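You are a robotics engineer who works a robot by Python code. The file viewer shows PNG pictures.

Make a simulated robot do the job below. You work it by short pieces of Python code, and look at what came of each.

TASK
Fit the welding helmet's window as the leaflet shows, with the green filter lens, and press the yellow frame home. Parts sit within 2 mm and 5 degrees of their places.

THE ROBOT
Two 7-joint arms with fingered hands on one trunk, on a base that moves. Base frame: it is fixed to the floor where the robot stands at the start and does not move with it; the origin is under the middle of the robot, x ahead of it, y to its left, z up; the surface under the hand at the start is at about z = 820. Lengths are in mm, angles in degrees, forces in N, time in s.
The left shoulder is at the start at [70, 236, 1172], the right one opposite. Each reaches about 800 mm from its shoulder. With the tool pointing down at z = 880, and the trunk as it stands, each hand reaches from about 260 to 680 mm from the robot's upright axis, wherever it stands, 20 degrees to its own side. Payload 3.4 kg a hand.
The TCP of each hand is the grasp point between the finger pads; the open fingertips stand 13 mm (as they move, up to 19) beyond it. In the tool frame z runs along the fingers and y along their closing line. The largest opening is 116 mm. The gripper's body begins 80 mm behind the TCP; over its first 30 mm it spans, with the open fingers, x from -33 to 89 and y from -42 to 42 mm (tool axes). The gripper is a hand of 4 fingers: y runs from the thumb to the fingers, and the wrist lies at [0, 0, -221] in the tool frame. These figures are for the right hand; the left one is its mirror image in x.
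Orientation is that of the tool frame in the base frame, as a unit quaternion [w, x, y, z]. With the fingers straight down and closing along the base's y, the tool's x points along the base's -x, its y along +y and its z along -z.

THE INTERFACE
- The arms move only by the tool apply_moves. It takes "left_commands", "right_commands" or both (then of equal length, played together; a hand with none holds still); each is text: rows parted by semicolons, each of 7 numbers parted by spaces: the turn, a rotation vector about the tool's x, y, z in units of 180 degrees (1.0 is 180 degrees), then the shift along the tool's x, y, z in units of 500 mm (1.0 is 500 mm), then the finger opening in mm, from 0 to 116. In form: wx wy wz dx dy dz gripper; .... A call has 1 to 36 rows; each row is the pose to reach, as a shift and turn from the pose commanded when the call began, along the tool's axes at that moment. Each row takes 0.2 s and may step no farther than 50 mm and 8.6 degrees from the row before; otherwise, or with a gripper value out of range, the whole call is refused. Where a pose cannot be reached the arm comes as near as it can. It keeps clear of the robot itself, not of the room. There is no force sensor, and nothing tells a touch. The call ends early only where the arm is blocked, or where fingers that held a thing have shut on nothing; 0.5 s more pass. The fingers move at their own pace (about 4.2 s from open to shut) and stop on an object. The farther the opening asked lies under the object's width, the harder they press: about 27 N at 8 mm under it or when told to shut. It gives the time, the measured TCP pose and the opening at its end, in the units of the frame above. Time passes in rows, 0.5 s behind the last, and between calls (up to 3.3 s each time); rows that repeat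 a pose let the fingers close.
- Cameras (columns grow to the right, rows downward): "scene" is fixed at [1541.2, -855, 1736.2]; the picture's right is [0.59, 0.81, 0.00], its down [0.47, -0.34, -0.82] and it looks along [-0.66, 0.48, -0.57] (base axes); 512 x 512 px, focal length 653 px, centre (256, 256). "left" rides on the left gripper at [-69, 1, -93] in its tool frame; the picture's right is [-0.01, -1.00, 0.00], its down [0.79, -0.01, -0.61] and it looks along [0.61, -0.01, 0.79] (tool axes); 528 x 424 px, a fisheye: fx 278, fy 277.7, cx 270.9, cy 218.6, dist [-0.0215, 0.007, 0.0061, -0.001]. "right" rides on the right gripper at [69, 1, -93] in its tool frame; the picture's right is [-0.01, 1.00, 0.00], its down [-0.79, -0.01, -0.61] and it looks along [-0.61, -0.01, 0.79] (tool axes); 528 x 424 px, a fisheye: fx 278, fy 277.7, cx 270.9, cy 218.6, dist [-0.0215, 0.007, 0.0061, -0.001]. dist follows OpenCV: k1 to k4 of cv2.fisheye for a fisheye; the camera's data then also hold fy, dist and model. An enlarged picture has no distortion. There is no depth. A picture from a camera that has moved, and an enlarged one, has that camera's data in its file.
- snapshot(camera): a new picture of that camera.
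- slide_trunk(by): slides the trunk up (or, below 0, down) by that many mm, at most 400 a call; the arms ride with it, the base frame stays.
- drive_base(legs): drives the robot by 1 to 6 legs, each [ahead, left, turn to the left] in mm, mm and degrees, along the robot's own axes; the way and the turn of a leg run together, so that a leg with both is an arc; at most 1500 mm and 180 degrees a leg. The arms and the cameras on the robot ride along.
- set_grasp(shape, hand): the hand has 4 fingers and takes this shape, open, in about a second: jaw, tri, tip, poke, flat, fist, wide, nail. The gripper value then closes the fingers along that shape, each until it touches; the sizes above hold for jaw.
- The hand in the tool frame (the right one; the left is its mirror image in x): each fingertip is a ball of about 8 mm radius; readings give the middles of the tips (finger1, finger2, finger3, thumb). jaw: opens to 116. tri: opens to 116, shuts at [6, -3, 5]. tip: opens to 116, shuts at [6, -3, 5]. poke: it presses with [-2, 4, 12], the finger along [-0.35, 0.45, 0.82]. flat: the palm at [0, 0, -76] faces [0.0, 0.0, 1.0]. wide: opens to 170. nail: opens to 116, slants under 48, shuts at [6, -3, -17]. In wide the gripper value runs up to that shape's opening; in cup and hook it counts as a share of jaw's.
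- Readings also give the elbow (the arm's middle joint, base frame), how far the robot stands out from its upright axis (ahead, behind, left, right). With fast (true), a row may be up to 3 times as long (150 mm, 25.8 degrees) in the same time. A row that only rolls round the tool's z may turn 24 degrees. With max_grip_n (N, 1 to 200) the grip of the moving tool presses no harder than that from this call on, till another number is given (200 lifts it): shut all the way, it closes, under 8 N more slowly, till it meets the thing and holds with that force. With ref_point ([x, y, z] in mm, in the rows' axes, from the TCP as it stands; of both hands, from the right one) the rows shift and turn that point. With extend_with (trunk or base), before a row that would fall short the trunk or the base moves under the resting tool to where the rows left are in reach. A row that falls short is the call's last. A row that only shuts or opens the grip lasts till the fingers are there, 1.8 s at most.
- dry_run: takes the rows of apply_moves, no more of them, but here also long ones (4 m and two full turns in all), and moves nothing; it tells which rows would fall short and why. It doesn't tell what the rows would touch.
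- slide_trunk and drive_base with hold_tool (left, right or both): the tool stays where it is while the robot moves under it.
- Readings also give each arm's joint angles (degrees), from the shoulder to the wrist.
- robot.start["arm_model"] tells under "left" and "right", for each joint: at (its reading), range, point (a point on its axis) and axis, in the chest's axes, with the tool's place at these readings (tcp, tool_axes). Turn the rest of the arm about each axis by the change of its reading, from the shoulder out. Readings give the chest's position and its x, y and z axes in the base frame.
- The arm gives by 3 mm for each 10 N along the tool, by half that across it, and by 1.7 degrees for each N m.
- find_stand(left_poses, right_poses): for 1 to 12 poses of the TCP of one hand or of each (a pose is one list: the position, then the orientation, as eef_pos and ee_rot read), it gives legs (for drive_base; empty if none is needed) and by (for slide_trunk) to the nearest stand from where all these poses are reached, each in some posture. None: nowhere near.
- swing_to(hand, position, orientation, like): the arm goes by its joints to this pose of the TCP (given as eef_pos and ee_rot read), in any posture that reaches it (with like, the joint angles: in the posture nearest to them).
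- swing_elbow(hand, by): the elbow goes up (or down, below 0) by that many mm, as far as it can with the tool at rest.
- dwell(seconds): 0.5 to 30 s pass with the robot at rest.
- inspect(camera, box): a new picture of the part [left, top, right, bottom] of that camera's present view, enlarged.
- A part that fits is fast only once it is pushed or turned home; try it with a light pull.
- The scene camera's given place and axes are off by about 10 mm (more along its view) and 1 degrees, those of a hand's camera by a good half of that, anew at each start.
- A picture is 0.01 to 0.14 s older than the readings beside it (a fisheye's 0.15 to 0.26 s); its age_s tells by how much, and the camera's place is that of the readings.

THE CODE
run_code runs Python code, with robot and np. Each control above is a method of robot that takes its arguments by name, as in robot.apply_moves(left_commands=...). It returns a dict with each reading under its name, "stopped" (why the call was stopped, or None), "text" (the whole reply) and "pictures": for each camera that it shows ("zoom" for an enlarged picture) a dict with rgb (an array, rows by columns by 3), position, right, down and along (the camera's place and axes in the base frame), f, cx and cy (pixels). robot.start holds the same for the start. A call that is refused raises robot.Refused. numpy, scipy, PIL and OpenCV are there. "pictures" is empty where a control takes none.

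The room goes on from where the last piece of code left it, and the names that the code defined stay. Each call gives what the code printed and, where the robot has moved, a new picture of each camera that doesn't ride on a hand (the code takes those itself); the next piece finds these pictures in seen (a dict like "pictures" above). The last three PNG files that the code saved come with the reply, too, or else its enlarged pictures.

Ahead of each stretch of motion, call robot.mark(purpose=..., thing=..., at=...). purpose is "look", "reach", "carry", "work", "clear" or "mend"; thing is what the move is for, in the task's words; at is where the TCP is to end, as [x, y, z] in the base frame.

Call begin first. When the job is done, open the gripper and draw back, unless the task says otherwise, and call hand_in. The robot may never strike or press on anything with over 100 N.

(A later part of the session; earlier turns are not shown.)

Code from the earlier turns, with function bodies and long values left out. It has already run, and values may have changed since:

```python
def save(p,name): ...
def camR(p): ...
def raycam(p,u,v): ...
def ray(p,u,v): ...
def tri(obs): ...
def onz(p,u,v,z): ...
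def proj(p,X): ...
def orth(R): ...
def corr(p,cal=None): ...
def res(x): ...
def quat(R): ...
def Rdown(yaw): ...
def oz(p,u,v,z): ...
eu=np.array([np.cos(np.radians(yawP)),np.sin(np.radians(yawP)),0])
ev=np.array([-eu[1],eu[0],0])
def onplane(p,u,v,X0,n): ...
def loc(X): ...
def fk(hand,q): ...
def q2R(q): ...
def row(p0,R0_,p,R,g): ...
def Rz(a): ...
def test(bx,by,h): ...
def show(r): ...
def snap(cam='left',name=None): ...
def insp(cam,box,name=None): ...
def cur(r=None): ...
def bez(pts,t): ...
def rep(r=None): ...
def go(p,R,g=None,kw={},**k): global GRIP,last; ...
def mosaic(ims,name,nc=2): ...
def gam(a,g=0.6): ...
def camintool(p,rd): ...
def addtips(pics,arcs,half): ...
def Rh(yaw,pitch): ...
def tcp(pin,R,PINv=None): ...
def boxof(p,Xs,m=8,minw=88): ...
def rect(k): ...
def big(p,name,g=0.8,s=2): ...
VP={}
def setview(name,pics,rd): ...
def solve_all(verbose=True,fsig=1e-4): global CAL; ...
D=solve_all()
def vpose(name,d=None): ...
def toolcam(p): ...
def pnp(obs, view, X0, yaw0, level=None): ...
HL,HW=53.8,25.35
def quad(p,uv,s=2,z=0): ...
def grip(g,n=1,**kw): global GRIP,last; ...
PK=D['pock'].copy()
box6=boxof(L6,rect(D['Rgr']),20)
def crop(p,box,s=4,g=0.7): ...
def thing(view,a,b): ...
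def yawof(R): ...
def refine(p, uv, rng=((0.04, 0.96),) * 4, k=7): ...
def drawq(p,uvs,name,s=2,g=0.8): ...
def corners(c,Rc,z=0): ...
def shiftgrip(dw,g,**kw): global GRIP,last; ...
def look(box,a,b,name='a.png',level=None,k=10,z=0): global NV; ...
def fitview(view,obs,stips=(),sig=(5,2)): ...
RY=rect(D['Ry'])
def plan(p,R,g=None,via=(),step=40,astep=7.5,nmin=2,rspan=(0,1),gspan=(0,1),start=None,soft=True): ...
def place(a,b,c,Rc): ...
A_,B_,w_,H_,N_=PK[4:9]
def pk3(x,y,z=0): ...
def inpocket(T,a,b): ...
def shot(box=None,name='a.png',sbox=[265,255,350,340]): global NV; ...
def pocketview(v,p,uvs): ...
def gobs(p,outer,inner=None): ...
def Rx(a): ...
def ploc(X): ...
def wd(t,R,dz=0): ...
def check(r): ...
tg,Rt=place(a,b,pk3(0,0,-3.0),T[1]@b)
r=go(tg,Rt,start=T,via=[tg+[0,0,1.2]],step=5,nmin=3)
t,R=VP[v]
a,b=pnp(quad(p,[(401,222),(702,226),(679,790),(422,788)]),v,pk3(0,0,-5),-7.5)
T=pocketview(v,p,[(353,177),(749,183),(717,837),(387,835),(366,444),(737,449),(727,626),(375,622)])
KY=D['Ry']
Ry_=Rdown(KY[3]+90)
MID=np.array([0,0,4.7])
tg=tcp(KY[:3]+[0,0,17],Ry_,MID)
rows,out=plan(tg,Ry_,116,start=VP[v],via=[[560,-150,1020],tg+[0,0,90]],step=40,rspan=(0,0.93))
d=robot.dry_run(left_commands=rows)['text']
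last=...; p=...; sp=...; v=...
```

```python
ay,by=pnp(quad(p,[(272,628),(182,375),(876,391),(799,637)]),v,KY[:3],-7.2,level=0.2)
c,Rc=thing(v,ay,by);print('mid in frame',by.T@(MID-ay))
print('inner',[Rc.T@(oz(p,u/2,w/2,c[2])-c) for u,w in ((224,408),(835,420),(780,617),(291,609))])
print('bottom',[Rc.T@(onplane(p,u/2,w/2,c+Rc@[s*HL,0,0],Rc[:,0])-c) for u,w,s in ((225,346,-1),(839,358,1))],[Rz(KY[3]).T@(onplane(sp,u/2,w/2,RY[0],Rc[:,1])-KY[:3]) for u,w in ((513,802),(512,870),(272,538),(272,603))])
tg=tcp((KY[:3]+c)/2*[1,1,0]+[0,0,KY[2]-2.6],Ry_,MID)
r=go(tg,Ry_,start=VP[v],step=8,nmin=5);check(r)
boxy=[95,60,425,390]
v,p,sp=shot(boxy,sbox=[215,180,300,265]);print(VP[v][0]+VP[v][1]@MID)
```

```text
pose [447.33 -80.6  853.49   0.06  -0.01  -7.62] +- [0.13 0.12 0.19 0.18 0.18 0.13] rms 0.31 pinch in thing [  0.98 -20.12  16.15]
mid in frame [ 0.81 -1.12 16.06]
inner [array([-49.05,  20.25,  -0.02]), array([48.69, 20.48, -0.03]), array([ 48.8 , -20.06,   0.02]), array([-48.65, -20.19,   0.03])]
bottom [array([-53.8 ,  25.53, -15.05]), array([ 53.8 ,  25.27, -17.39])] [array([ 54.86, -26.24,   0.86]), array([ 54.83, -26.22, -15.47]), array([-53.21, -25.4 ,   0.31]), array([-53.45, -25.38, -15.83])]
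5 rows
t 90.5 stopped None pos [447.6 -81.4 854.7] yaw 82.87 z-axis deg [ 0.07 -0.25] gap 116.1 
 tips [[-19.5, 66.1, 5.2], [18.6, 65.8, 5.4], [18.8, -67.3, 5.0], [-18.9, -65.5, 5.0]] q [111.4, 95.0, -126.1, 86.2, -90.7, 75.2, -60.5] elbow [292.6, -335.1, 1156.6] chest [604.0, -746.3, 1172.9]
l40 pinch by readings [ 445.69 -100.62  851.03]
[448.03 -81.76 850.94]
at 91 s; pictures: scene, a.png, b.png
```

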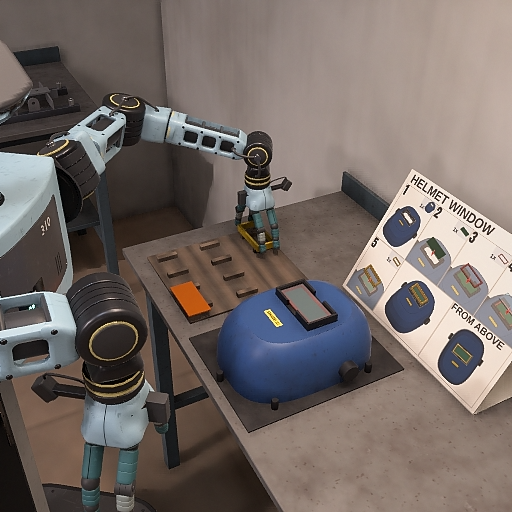

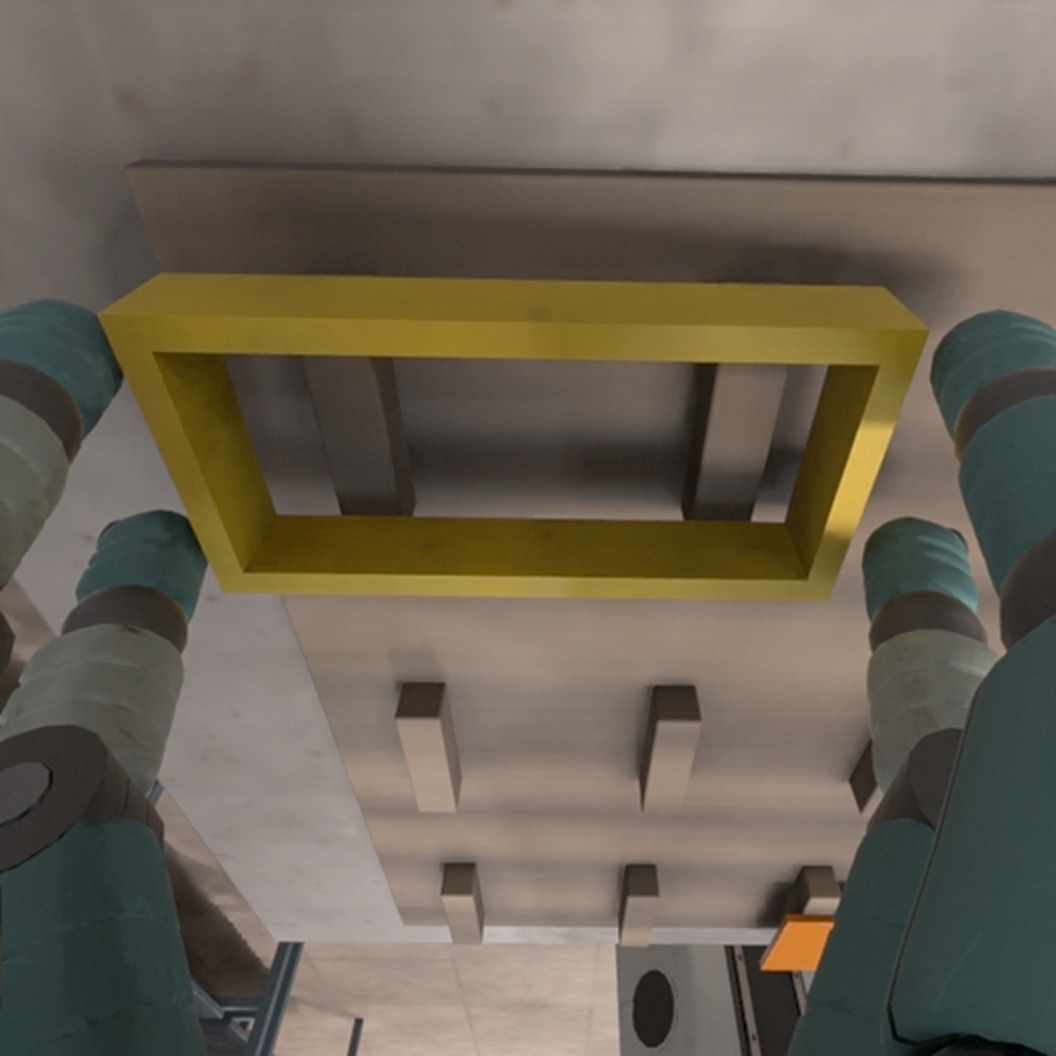

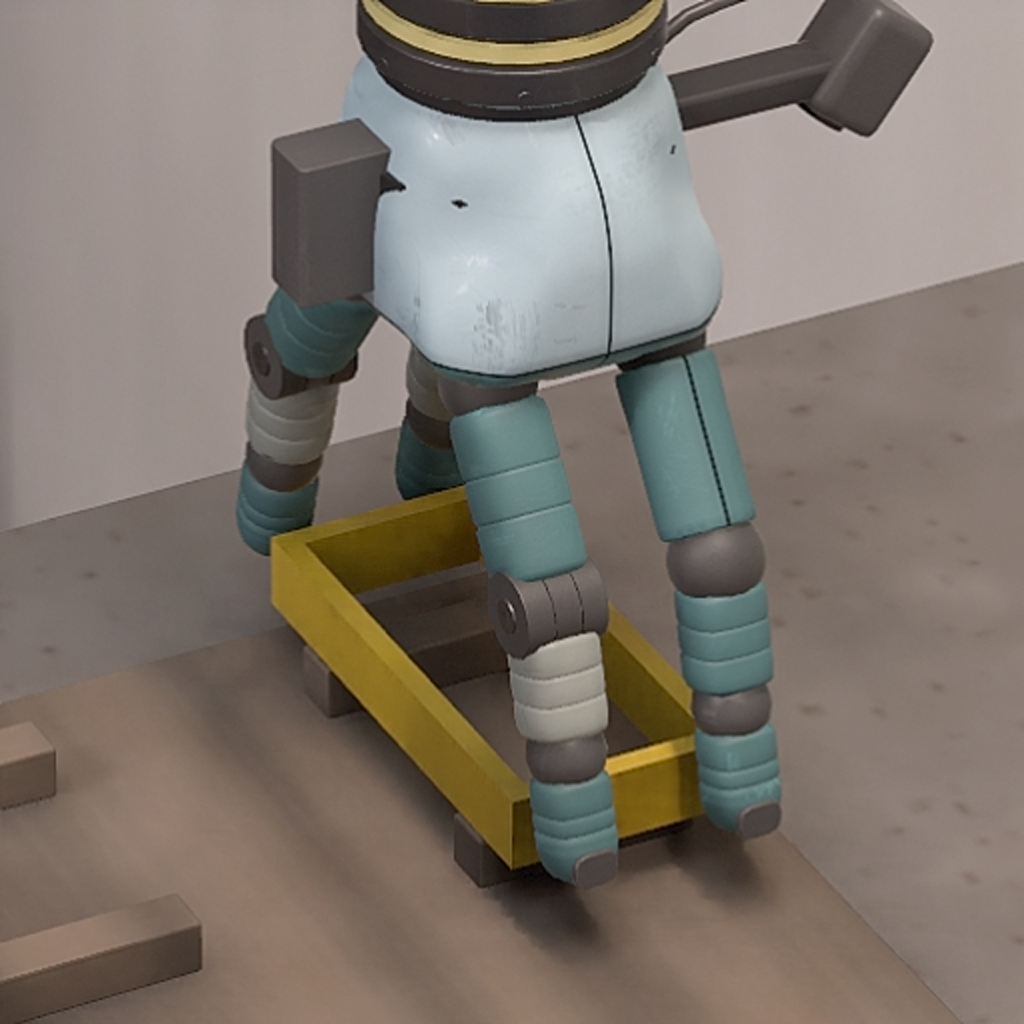

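```python
ay,by=pnp(quad(p,[(222,591),(99,315),(930,332),(831,600)]),v,KY[:3],-7.2,level=0.2)
h=by.T@(MID-ay);print('mid in frame',h)
if -5<h[2]<-1.5:
    shiftgrip(-0.7*h[0]*eu-0.7*h[1]*ev,101,max_grip_n=10)
    robot.mark(purpose='carry',thing='yellow frame',at=[810.,-222.,965.])
    t,R=cur()
    r=go(t+[0,0,18],R,step=8);check(r)
    v,p,sp=shot(boxy,sbox=[215,180,300,265])
```

```text
pose [446.87 -81.14 853.76   0.01  -0.05  -7.53] +- [0.13 0.1  0.14 0.16 0.17 0.13] rms 0.85 pinch in thing [  1.38 -19.46  -2.73]
mid in frame [ 1.24 -0.46 -2.83]
t 91.6 stopped None pos [447.5 -81.3 855.1] yaw 82.87 z-axis deg [ 0.07 -0.25] gap 106.7 
 tips [[-19.2, 60.5, 5.1], [19.3, 60.2, 4.9], [19.2, -59.8, 5.7], [-18.6, -60.4, 5.2]] q [111.4, 95.1, -126.0, 86.1, -90.7, 75.3, -60.6] elbow [292.6, -335.1, 1156.6] chest [604.0, -746.4, 1172.9]
5 rows
t 93.0 stopped None pos [445.8 -82.1 874.3] yaw 82.87 z-axis deg [ 0.07 -0.25] gap 107.0 
 tips [[-19.2, 60.5, 5.1], [19.3, 60.2, 4.9], [19.2, -59.8, 5.7], [-18.6, -60.4, 5.2]] q [112.3, 96.6, -122.9, 87.3, -91.8, 79.1, -60.8] elbow [290.3, -338.6, 1157.2] chest [604.0, -746.2, 1172.9]
l41 pinch by readings [ 443.12 -101.03  869.1 ]
at 93 s; pictures: scene, a.png, b.png
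```

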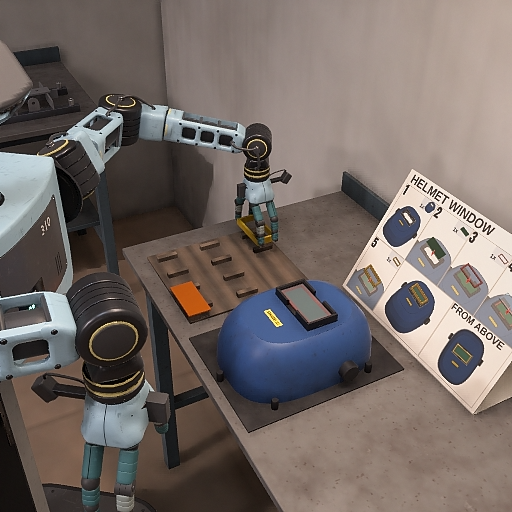

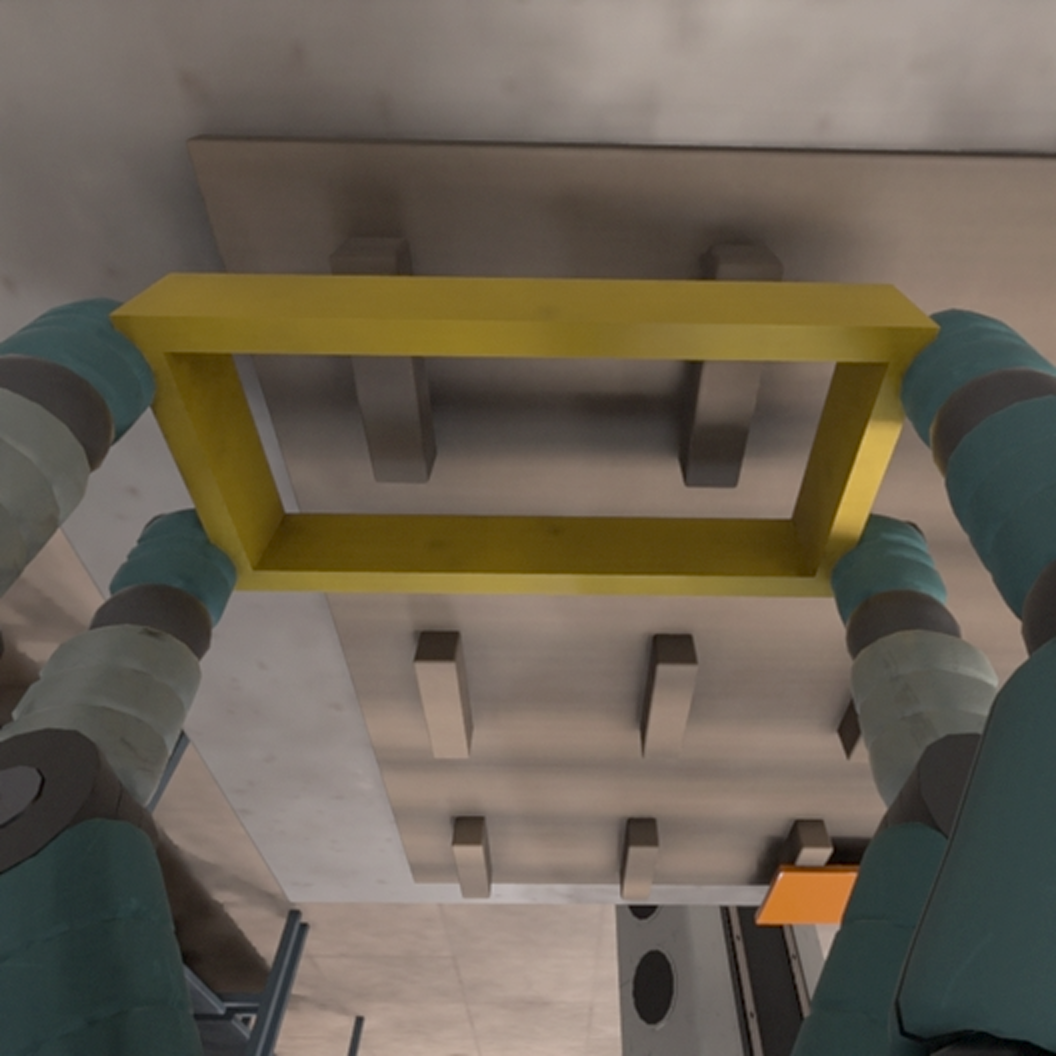

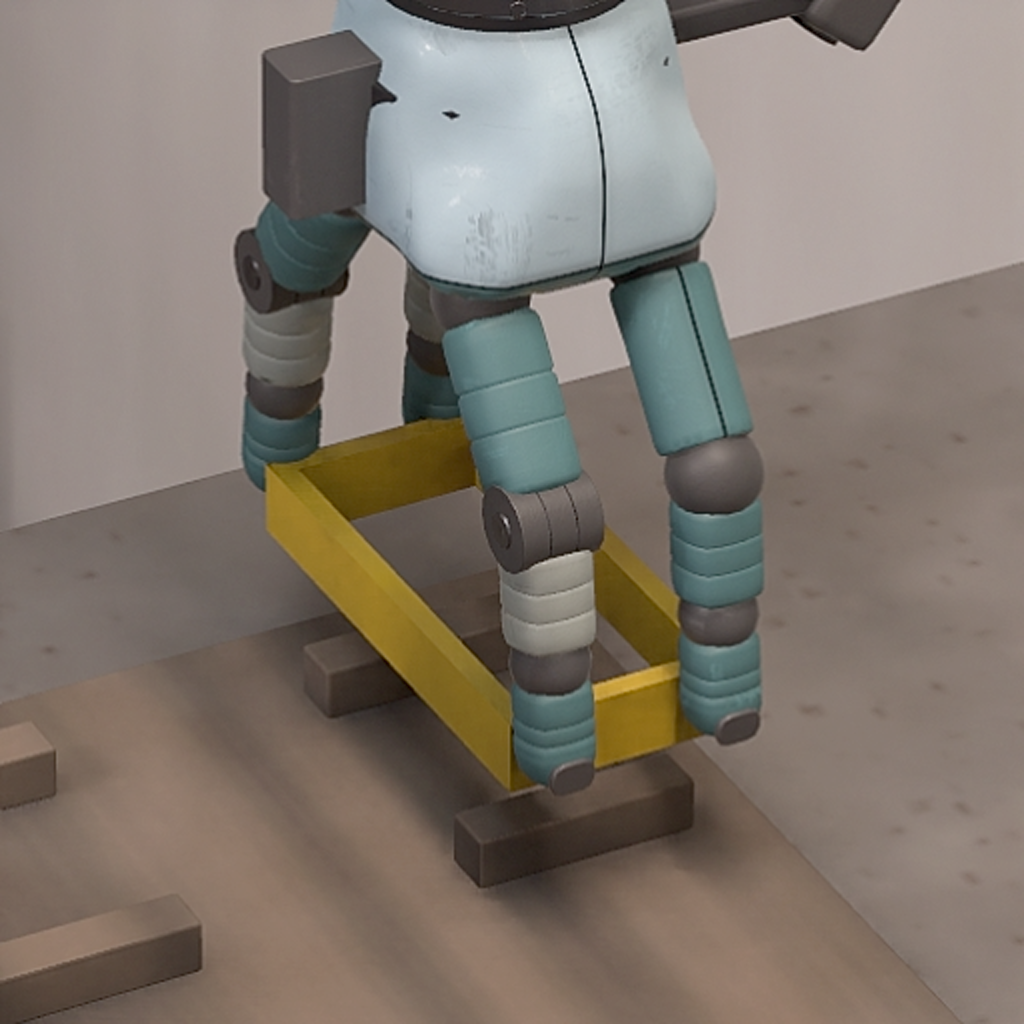

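```python
IL,IW,FH=48.8,20.25,16.
YM={'o-+':(-HL,HW,0),'o++':(HL,HW,0),'o+-':(HL,-HW,0),'o--':(-HL,-HW,0),'i-+':(-IL,IW,0),'i++':(IL,IW,0),'i+-':(IL,-IW,0),'i--':(-IL,-IW,0),'b-+':(-HL,HW,-FH),'b++':(HL,HW,-FH),'j--':(-IL,-IW,-FH),'j+-':(IL,-IW,-FH),'b+-':(HL,-HW,-FH),'b--':(-HL,-HW,-FH)}
def yobs(p,dct): return [(p,q[0]/2,q[1]/2,YM[k]) for k,q in dct.items()]
ay,by=pnp(yobs(p,{'o-+':(110,315),'o++':(939,328),'i-+':(163,352),'i++':(889,363),'i+-':(816,576),'i--':(254,569),'b-+':(170,273),'b++':(893,285),'j--':(286,513),'j+-':(790,519)}),v,KY[:3]+[0,0,18],-7.2)
print('mid in frame',by.T@(MID-ay))
tg,Rt=place(ay,by,pk3(0,0,22),Rz(PK[3]));t=VP[v][0]
rows,out=plan(tg,Rt,start=VP[v],via=[t+[25,-12,140],tg+[-50,20,52]],step=38)
print(np.array([o[0]+o[1]@ay for o in out]))
d=robot.dry_run(left_commands=rows)['text'];print(d)
if d.startswith('every'):
    last=robot.apply_moves(left_commands=rows);rep();check(last)
    last=robot.dwell(seconds=0.5)
    v,p,sp=shot(boxy)
```

```text
pose [445.51 -81.61 871.45   0.41  -0.15  -7.2 ] +- [0.15 0.07 0.1  0.2  0.26 0.14] rms 0.65 pinch in thing [  0.06 -19.58  -2.21]
mid in frame [ 0.02 -0.59 -2.42]
[[ 447.37  -82.46  879.86]
 [ 453.59  -85.12  897.13]
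 [ 468.29  -91.07  920.68]
 [ 494.01 -101.18  945.35]
 [ 523.92 -112.77  963.99]
 [ 556.04 -125.11  977.89]
 [ 589.38 -137.87  988.05]
 [ 623.44 -150.86  995.1 ]
 [ 657.9  -163.99  999.37]
 [ 692.57 -177.19 1000.94]
 [ 727.24 -190.4   999.61]
 [ 761.6  -203.52  994.64]
 [ 787.2  -213.35  987.09]
 [ 802.78 -219.41  979.08]
 [ 809.22 -221.95  973.89]
 [ 810.06 -222.29  973.04]]
every row is in reach
left fingertips at the last pose, as now bent (base frame): [[755.0, -196.0, 968.0], [750.0, -234.0, 969.0], [869.0, -250.0, 967.0], [874.0, -212.0, 968.0]]
t 96.9 stopped None pos [ 811.5 -222.1  975.9] yaw 82.46 z-axis deg [-0.33 -0.14] gap 107.7 
 tips [[-19.2, 60.5, 5.1], [19.3, 60.2, 4.9], [19.2, -59.8, 5.7], [-18.6, -60.4, 5.2]] q [106.2, 45.0, -107.6, 90.4, -78.5, 84.4, -9.8] elbow [510.1, -263.5, 1221.4] chest [607.5, -745.2, 1171.3]
l42 pinch by readings [ 807.45 -241.19  969.66]
at 97 s; pictures: scene, a.png, b.png
```

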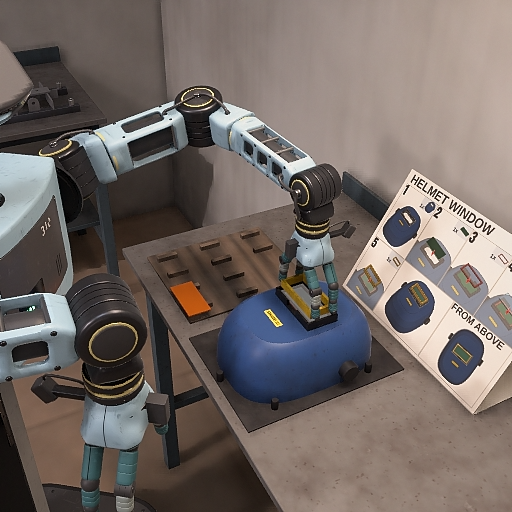

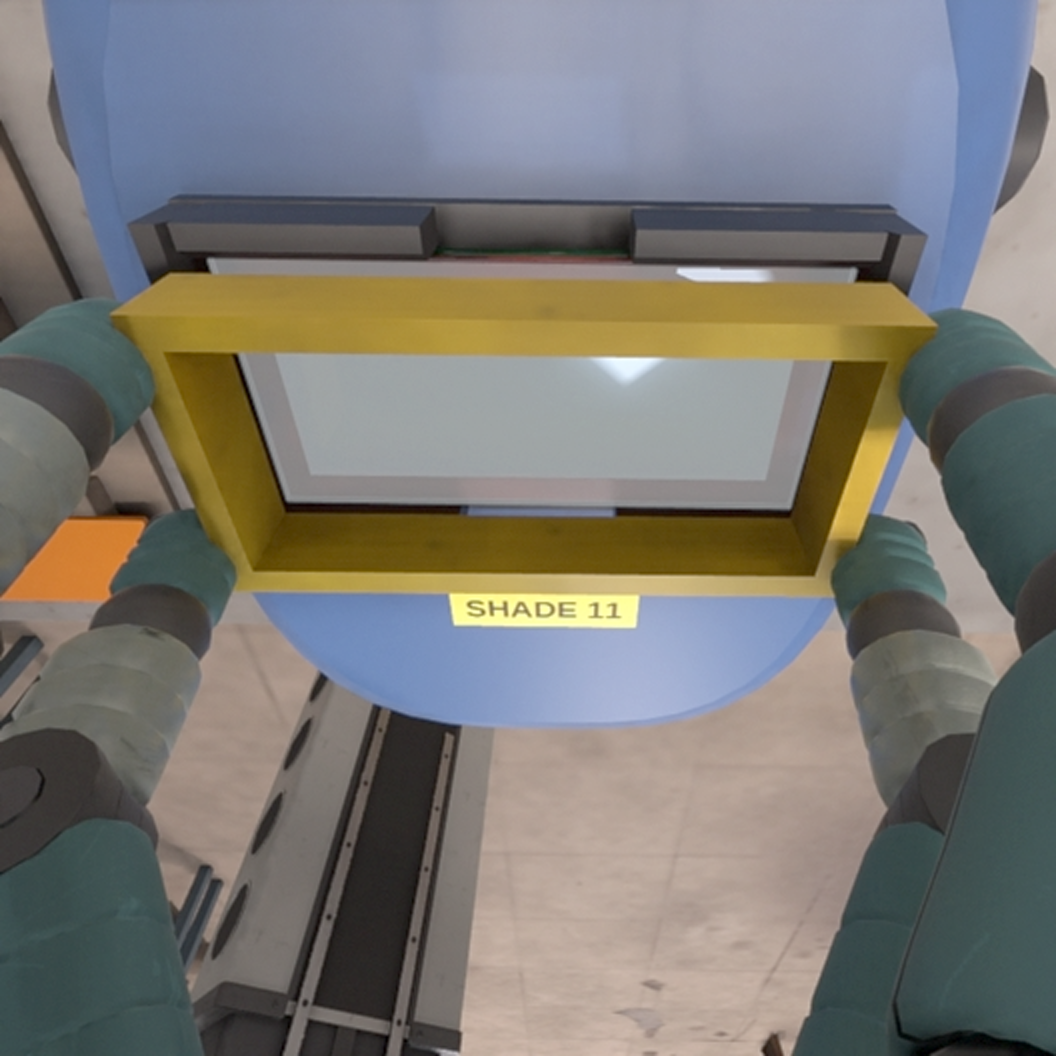

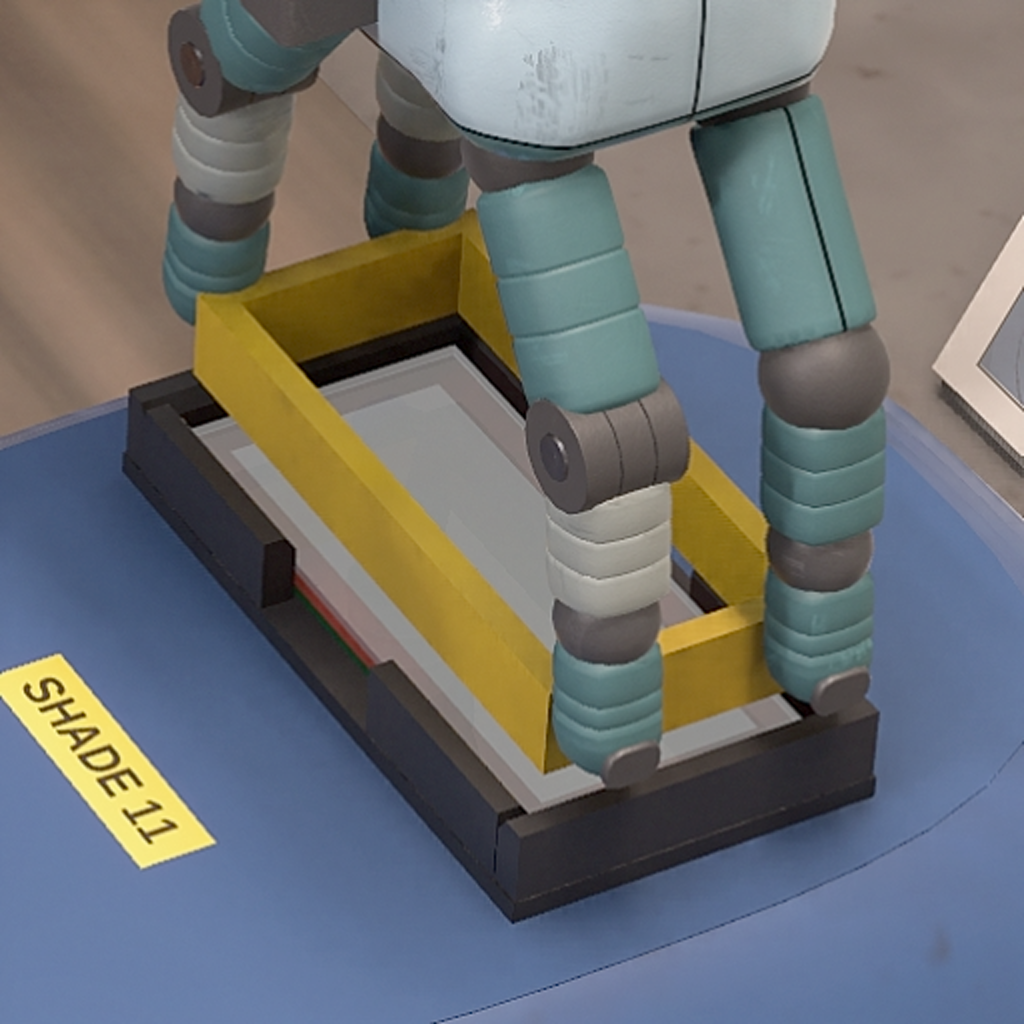

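```python
def nearwall(p,d):
    M={'-A':(-A_,B_,0),'A':(A_,B_,0),'-N':(-N_,B_,0),'N':(N_,B_,0),'-Nb':(-N_,B_,-H_),'Nb':(N_,B_,-H_),'-W':(-A_+w_,B_,0),'W':(A_-w_,B_,0)}
    return [(p,q[0]/2,q[1]/2,pk3(*M[k])) for k,q in d.items()]
ay,by=pnp(yobs(p,{'o-+':(110,315),'o++':(937,327),'i-+':(163,351),'i++':(888,362),'i+-':(815,576),'i--':(254,569),'b-+':(169,272),'b++':(891,284),'j--':(286,512),'j+-':(790,518)}),v,pk3(0,0,22),-7.2)
ob=nearwall(p,{'-A':(129,222),'A':(926,233),'-N':(421,226),'N':(636,229),'-Nb':(436,206),'Nb':(631,209),'-W':(167,223),'W':(888,233)})
T=fitview(v,ob,sig=(3,0.25));inpocket(T,ay,by)
stp=[(sp,q[0]/2,q[1]/2,ay+by@YM[k]) for k,q in {'o--':(198,294),'b--':(194,373),'b+-':(544,773),'o-+':(472,209)}.items()]
T=fitview(v,ob,stp,sig=(3,0.25));inpocket(T,ay,by)
tg,Rt=place(ay,by,pk3(0.2,0,12.8),Rz(PK[3]))
r=go(tg,Rt,start=T,via=[tg+[0,0,5]],step=4,nmin=5);check(r)
v,p,sp=shot(boxy)
```

```text
pose [ 809.89 -221.74  971.84    0.4     0.28   -7.64] +- [0.15 0.07 0.1  0.2  0.26 0.14] rms 0.67 pinch in thing [  0.17 -19.61  -2.04]
l42 pinch [ 808.55 -240.72  970.95] offset [ 1.11  0.47  1.29  0.03 -0.07 -0.03] +- [0.16 0.13 0.3  0.24 0.21 0.11] rms 0.42
in pocket frame: centre [ 0.8   1.12 22.09] rot [ 0.44  0.21 -0.14]
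l42 pinch [ 808.51 -240.87  970.56] offset [ 1.07  0.32  0.9   0.22 -0.12 -0.  ] +- [0.14 0.1  0.19 0.19 0.16 0.09] rms 0.57
in pocket frame: centre [ 0.77  0.96 21.77] rot [ 0.63  0.19 -0.12]
5 rows
t 98.8 stopped None pos [ 810.2 -222.4  963.9] yaw 82.46 z-axis deg [-0.39 -0.95] gap 107.7 
 tips [[-19.2, 60.5, 5.1], [19.3, 60.2, 4.9], [19.2, -59.8, 5.7], [-18.6, -60.4, 5.2]] q [105.0, 44.9, -107.7, 90.1, -78.5, 83.5, -10.0] elbow [508.5, -264.4, 1218.8] chest [607.2, -744.9, 1171.3]
l43 pinch by readings [ 807.56 -241.97  960.25]
at 99 s; pictures: scene, a.png, b.png
```

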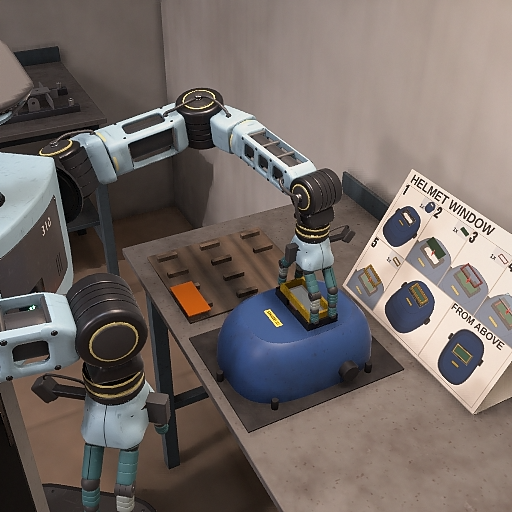

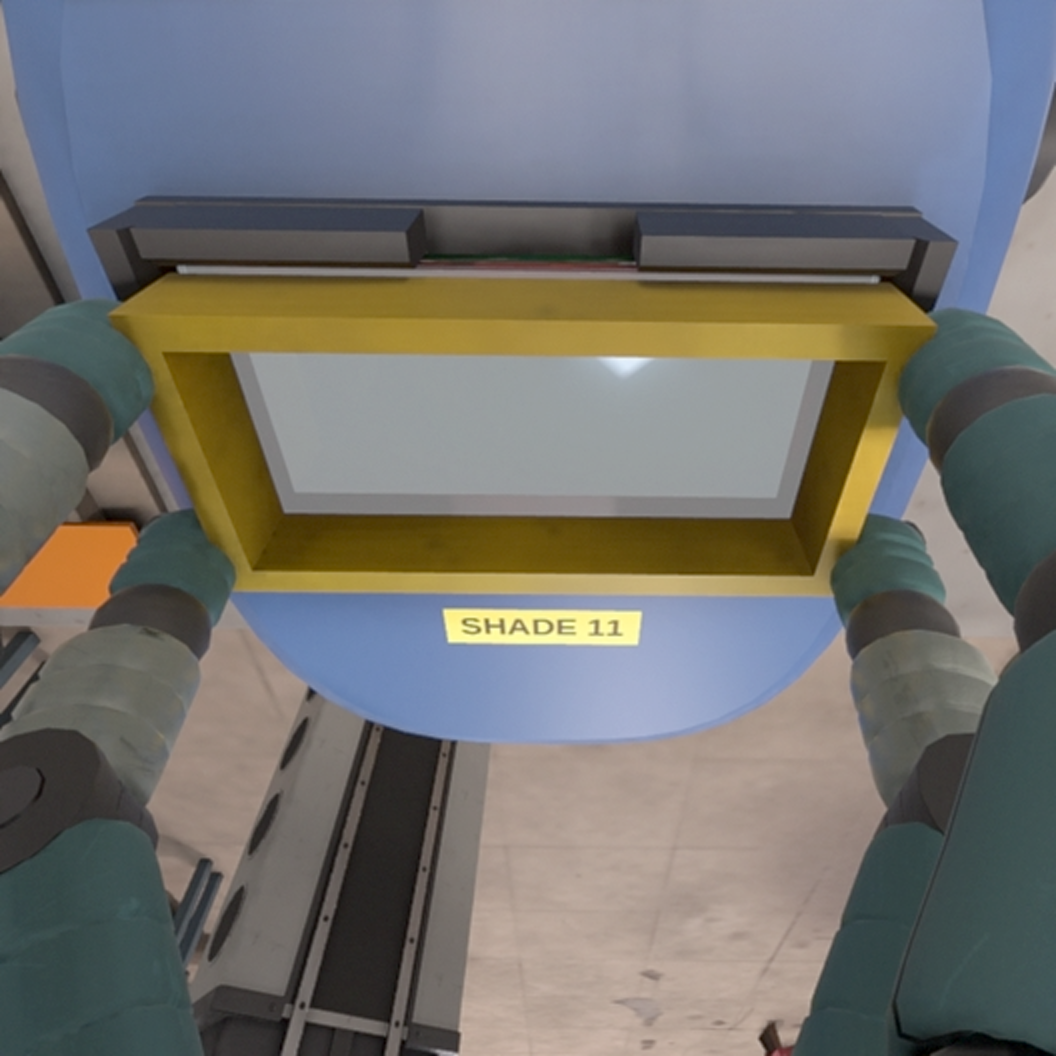

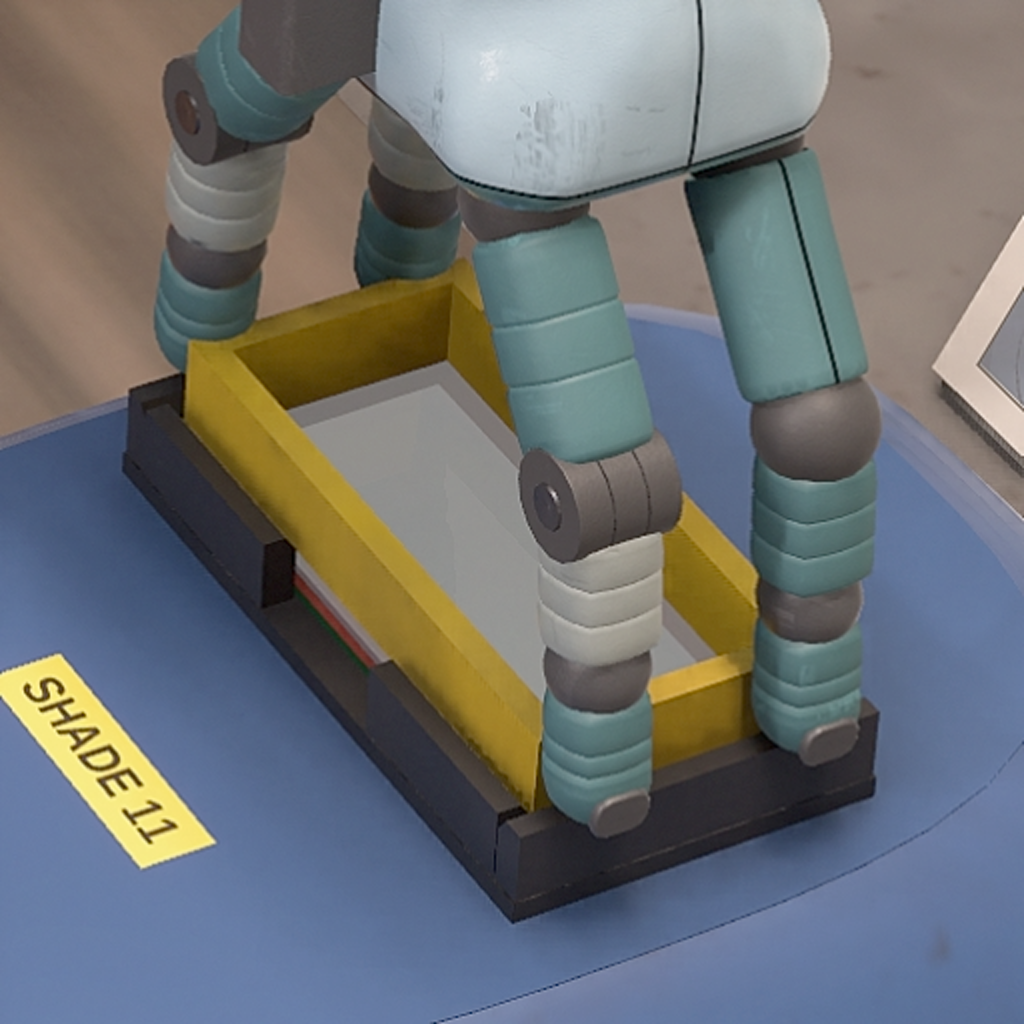

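```python
ay,by=pnp(yobs(p,{'o-+':(107,315),'o++':(936,327),'i-+':(160,351),'i++':(887,362),'i+-':(814,575),'i--':(252,569),'b-+':(167,273),'b++':(890,284),'j--':(284,513),'j+-':(790,518)}),v,pk3(0,0,12),-7.2)
ob=nearwall(p,{'-A':(86,229),'A':(959,241),'-N':(406,233),'N':(641,236),'-Nb':(423,209),'Nb':(636,212),'-W':(131,229),'W':(917,240)})
stp=[(sp,q[0]/2,q[1]/2,ay+by@YM[k]) for k,q in {'o--':(188,341),'o-+':(463,257)}.items()]
T=fitview(v,ob,stp,sig=(3,0.25));inpocket(T,ay,by);print('tips mid',ploc(T[0]+T[1]@MID))
t,R=T
Rp=Rdown(PK[3]+90); tp=tcp(pk3(0,0,10.5+8+5),Rp,MID)
robot.mark(purpose='reach',thing='yellow frame',at=[float(x) for x in tp])
rows=[row(t,R,t+[0,0,-0.3],R,108),row(t,R,t+[0,0,0.5],R,114),row(t,R,t+[0,0,2.5],R,114),row(t,R,t+[0,0,7],R,114),row(t,R,tp-[0,0,1.5],Rp,114),row(t,R,tp,Rp,108),row(t,R,tp,Rp,86.6)]
last=robot.apply_moves(left_commands=';'.join(rows),max_grip_n=200);GRIP=86.6;rep();check(last)
v,p,sp=shot(boxy)
```

```text
pose [ 809.81 -222.41  962.31   -0.42    0.29   -7.62] +- [0.15 0.07 0.1  0.2  0.26 0.14] rms 0.69 pinch in thing [  0.38 -19.68  -2.21]
l43 pinch [ 808.32 -242.17  961.95] offset [ 0.76 -0.2   1.7   0.25 -0.2   0.01] +- [0.13 0.09 0.23 0.22 0.18 0.09] rms 0.71
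in pocket frame: centre [ 0.54 -0.26 13.06] rot [-0.15  0.13 -0.08]
tips mid [ 0.89 -0.94 10.65]
t 101.6 stopped None pos [ 810.1 -224.1  977.9] yaw 82.46 z-axis deg [ 0.08 -0.09] gap 86.2 
 tips [[-18.3, 51.3, 4.7], [18.6, 50.8, 5.3], [18.9, -50.8, 4.5], [-18.0, -52.1, 3.5]] q [106.3, 45.5, -107.1, 91.1, -78.7, 84.2, -9.5] elbow [507.8, -261.6, 1221.5] chest [607.3, -745.4, 1171.3]
l44 pinch by readings [ 807.93 -242.57  972.92]
at 102 s; pictures: scene, a.png, b.png
```

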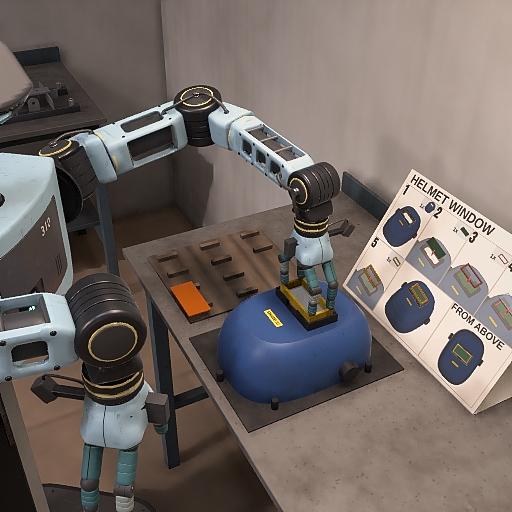

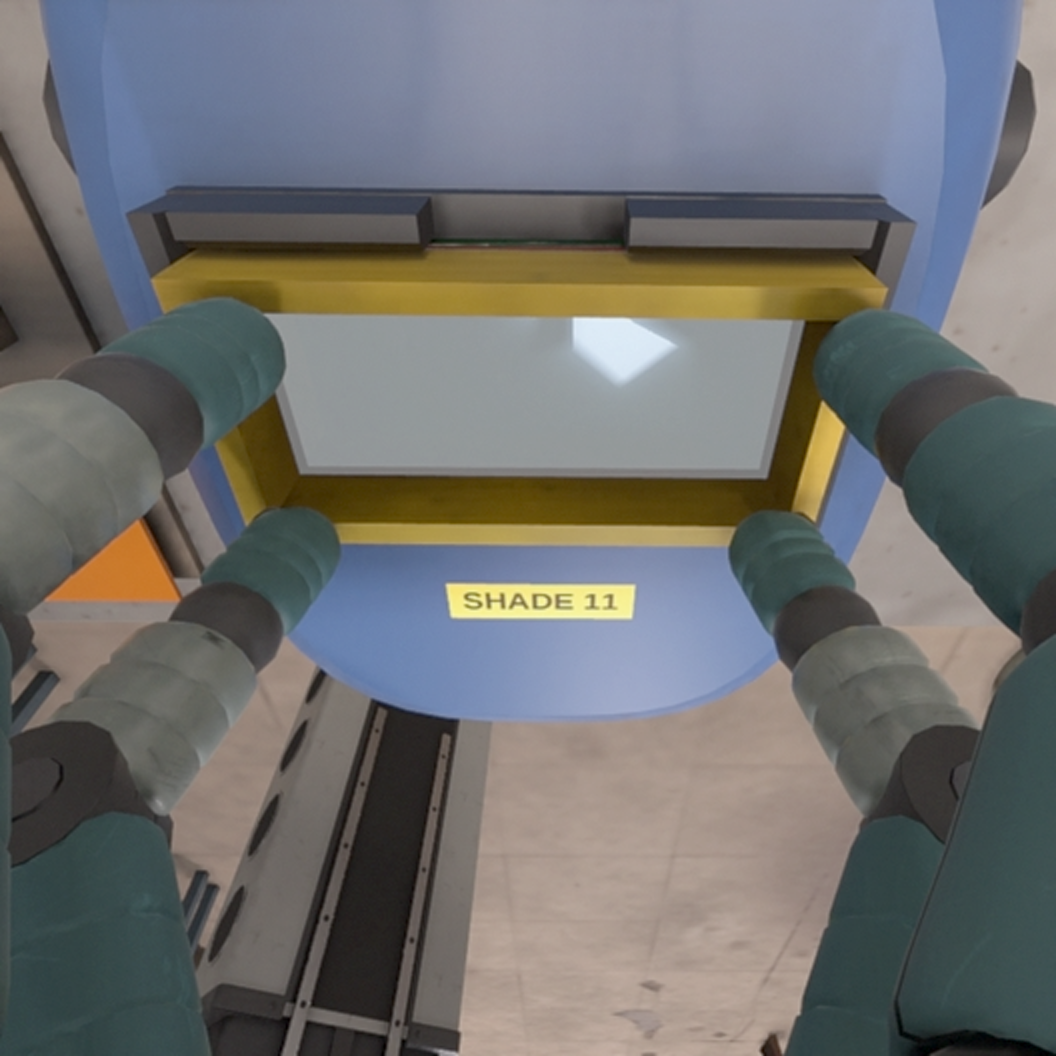

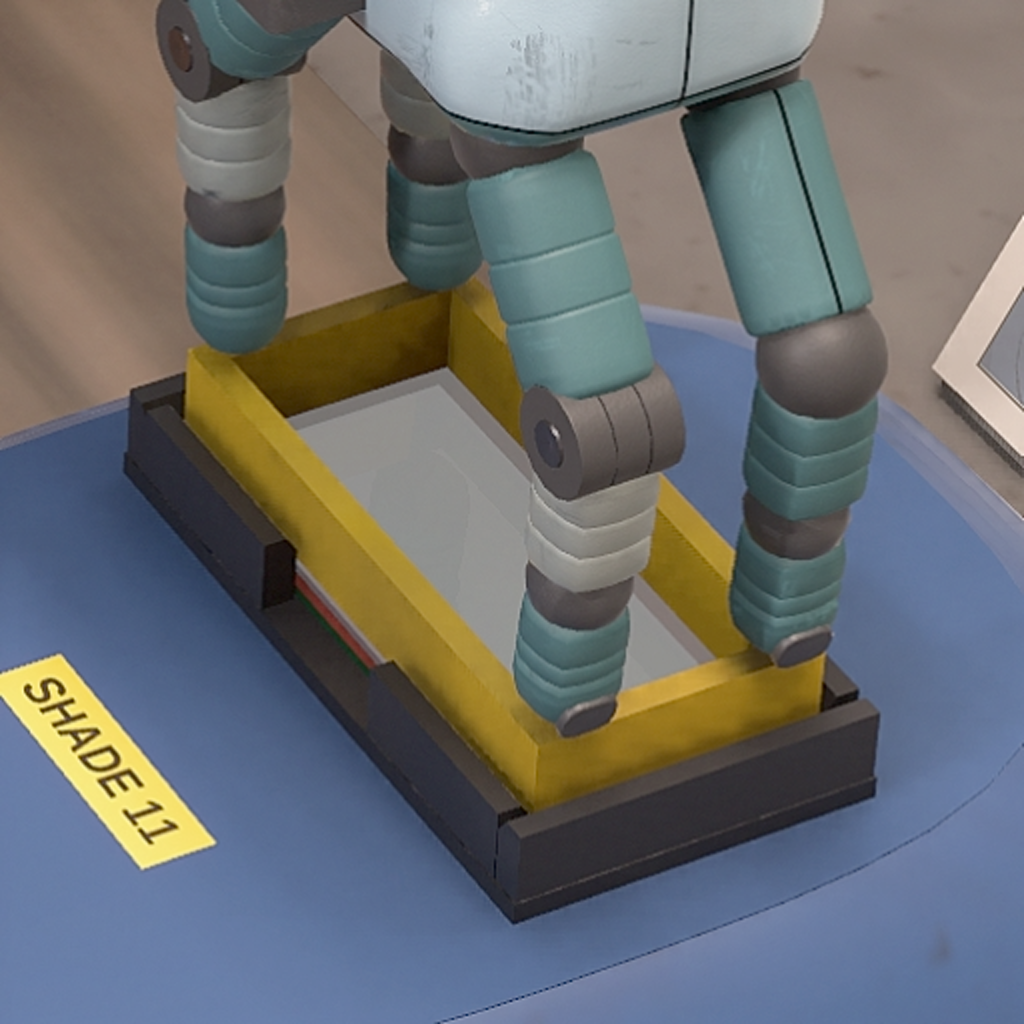

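```python
ob=nearwall(p,{'-A':(125,213),'A':(917,222),'-N':(416,216),'N':(630,218),'-Nb':(431,196),'Nb':(625,199),'-W':(165,213),'W':(878,221)})
T=fitview(v,ob,sig=(3,0.25));print('tips mid',ploc(T[0]+T[1]@MID))
ay,by=pnp(yobs(p,{'o-+':(151,279),'o++':(888,289),'b-+':(194,251),'b++':(852,257),'j--':(301,475),'j+-':(768,479)}),v,pk3(0,0,12),-7.2,level=0.3);inpocket(T,ay,by)
def sceneframe(sp,d):
    for k,q in d.items():
        m=YM[k];print(k,ploc(onplane(sp,q[0]/2,q[1]/2,pk3(m[0],m[1]),Rz(PK[3])[:,0])))
sceneframe(sp,{'o--':(188,348),'o+-':(539,742)})
SPbefore=sp
Ln0=insp('left',[215,75,303,163]);
mosaic([crop(sp,(110,240,242,372),s=4),gam(Ln0['rgb'],0.7)],'a.png')
```

```text
l44 pinch [ 809.07 -241.87  972.82] offset [ 1.14  0.7  -0.1  -0.01 -0.01 -0.03] +- [0.16 0.13 0.31 0.24 0.21 0.11] rms 0.24
tips mid [ 1.62 -0.54 21.73]
pose [ 809.   -222.76  962.69   -0.04    0.06   -7.51] +- [0.15 0.1  0.17 0.21 0.25 0.12] rms 1.65 pinch in thing [  1.52 -19.78  10.22]
in pocket frame: centre [ 0.05  0.23 11.54] rot [-0.05  0.04 -0.02]
o-- [-53.8  -25.4   10.77]
o+- [ 53.8  -25.33  10.95]
at 102 s; pictures: a.png
```

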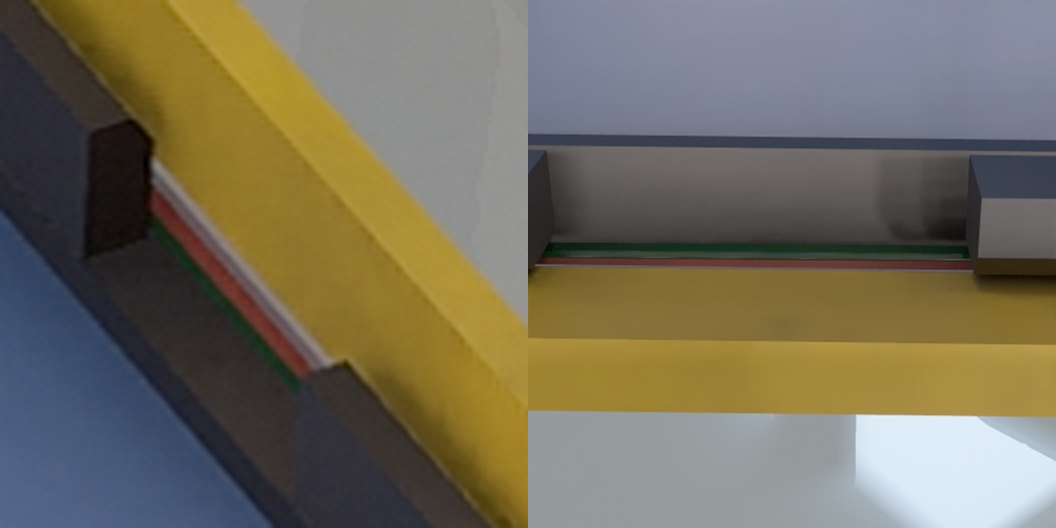

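```python
t,R=T
c0=tcp(pk3(0.2,0.1,18.9),R,MID)
robot.mark(purpose='work',thing='yellow frame',at=[float(x) for x in c0-[0,0,1]])
rows=[row(t,R,c0+[0,0,dz],R,86.6) for dz in (2.0,0.5,-1.5,-4,-6.5,-9,-10.5,-11)]
last=robot.apply_moves(left_commands=';'.join(rows));rep();check(last)
v,p,sp=shot(boxy);print(ploc(VP[v][0]+VP[v][1]@MID))
```

```text
t 103.6 stopped None pos [ 809.7 -222.5  972.1] yaw 82.46 z-axis deg [0.34 0.3 ] gap 87.0 
 tips [[-19.5, 52.1, 4.0], [18.8, 52.1, 5.2], [18.9, -50.8, 4.5], [-17.9, -51.6, 5.0]] q [105.5, 45.6, -107.3, 90.9, -79.3, 83.5, -9.7] elbow [505.9, -263.3, 1219.7] chest [605.7, -749.0, 1171.9]
l45 pinch by readings [ 807.12 -242.2   966.91]
[-0.3  -1.13 15.94]
at 104 s; pictures: scene, a.png, b.png
```

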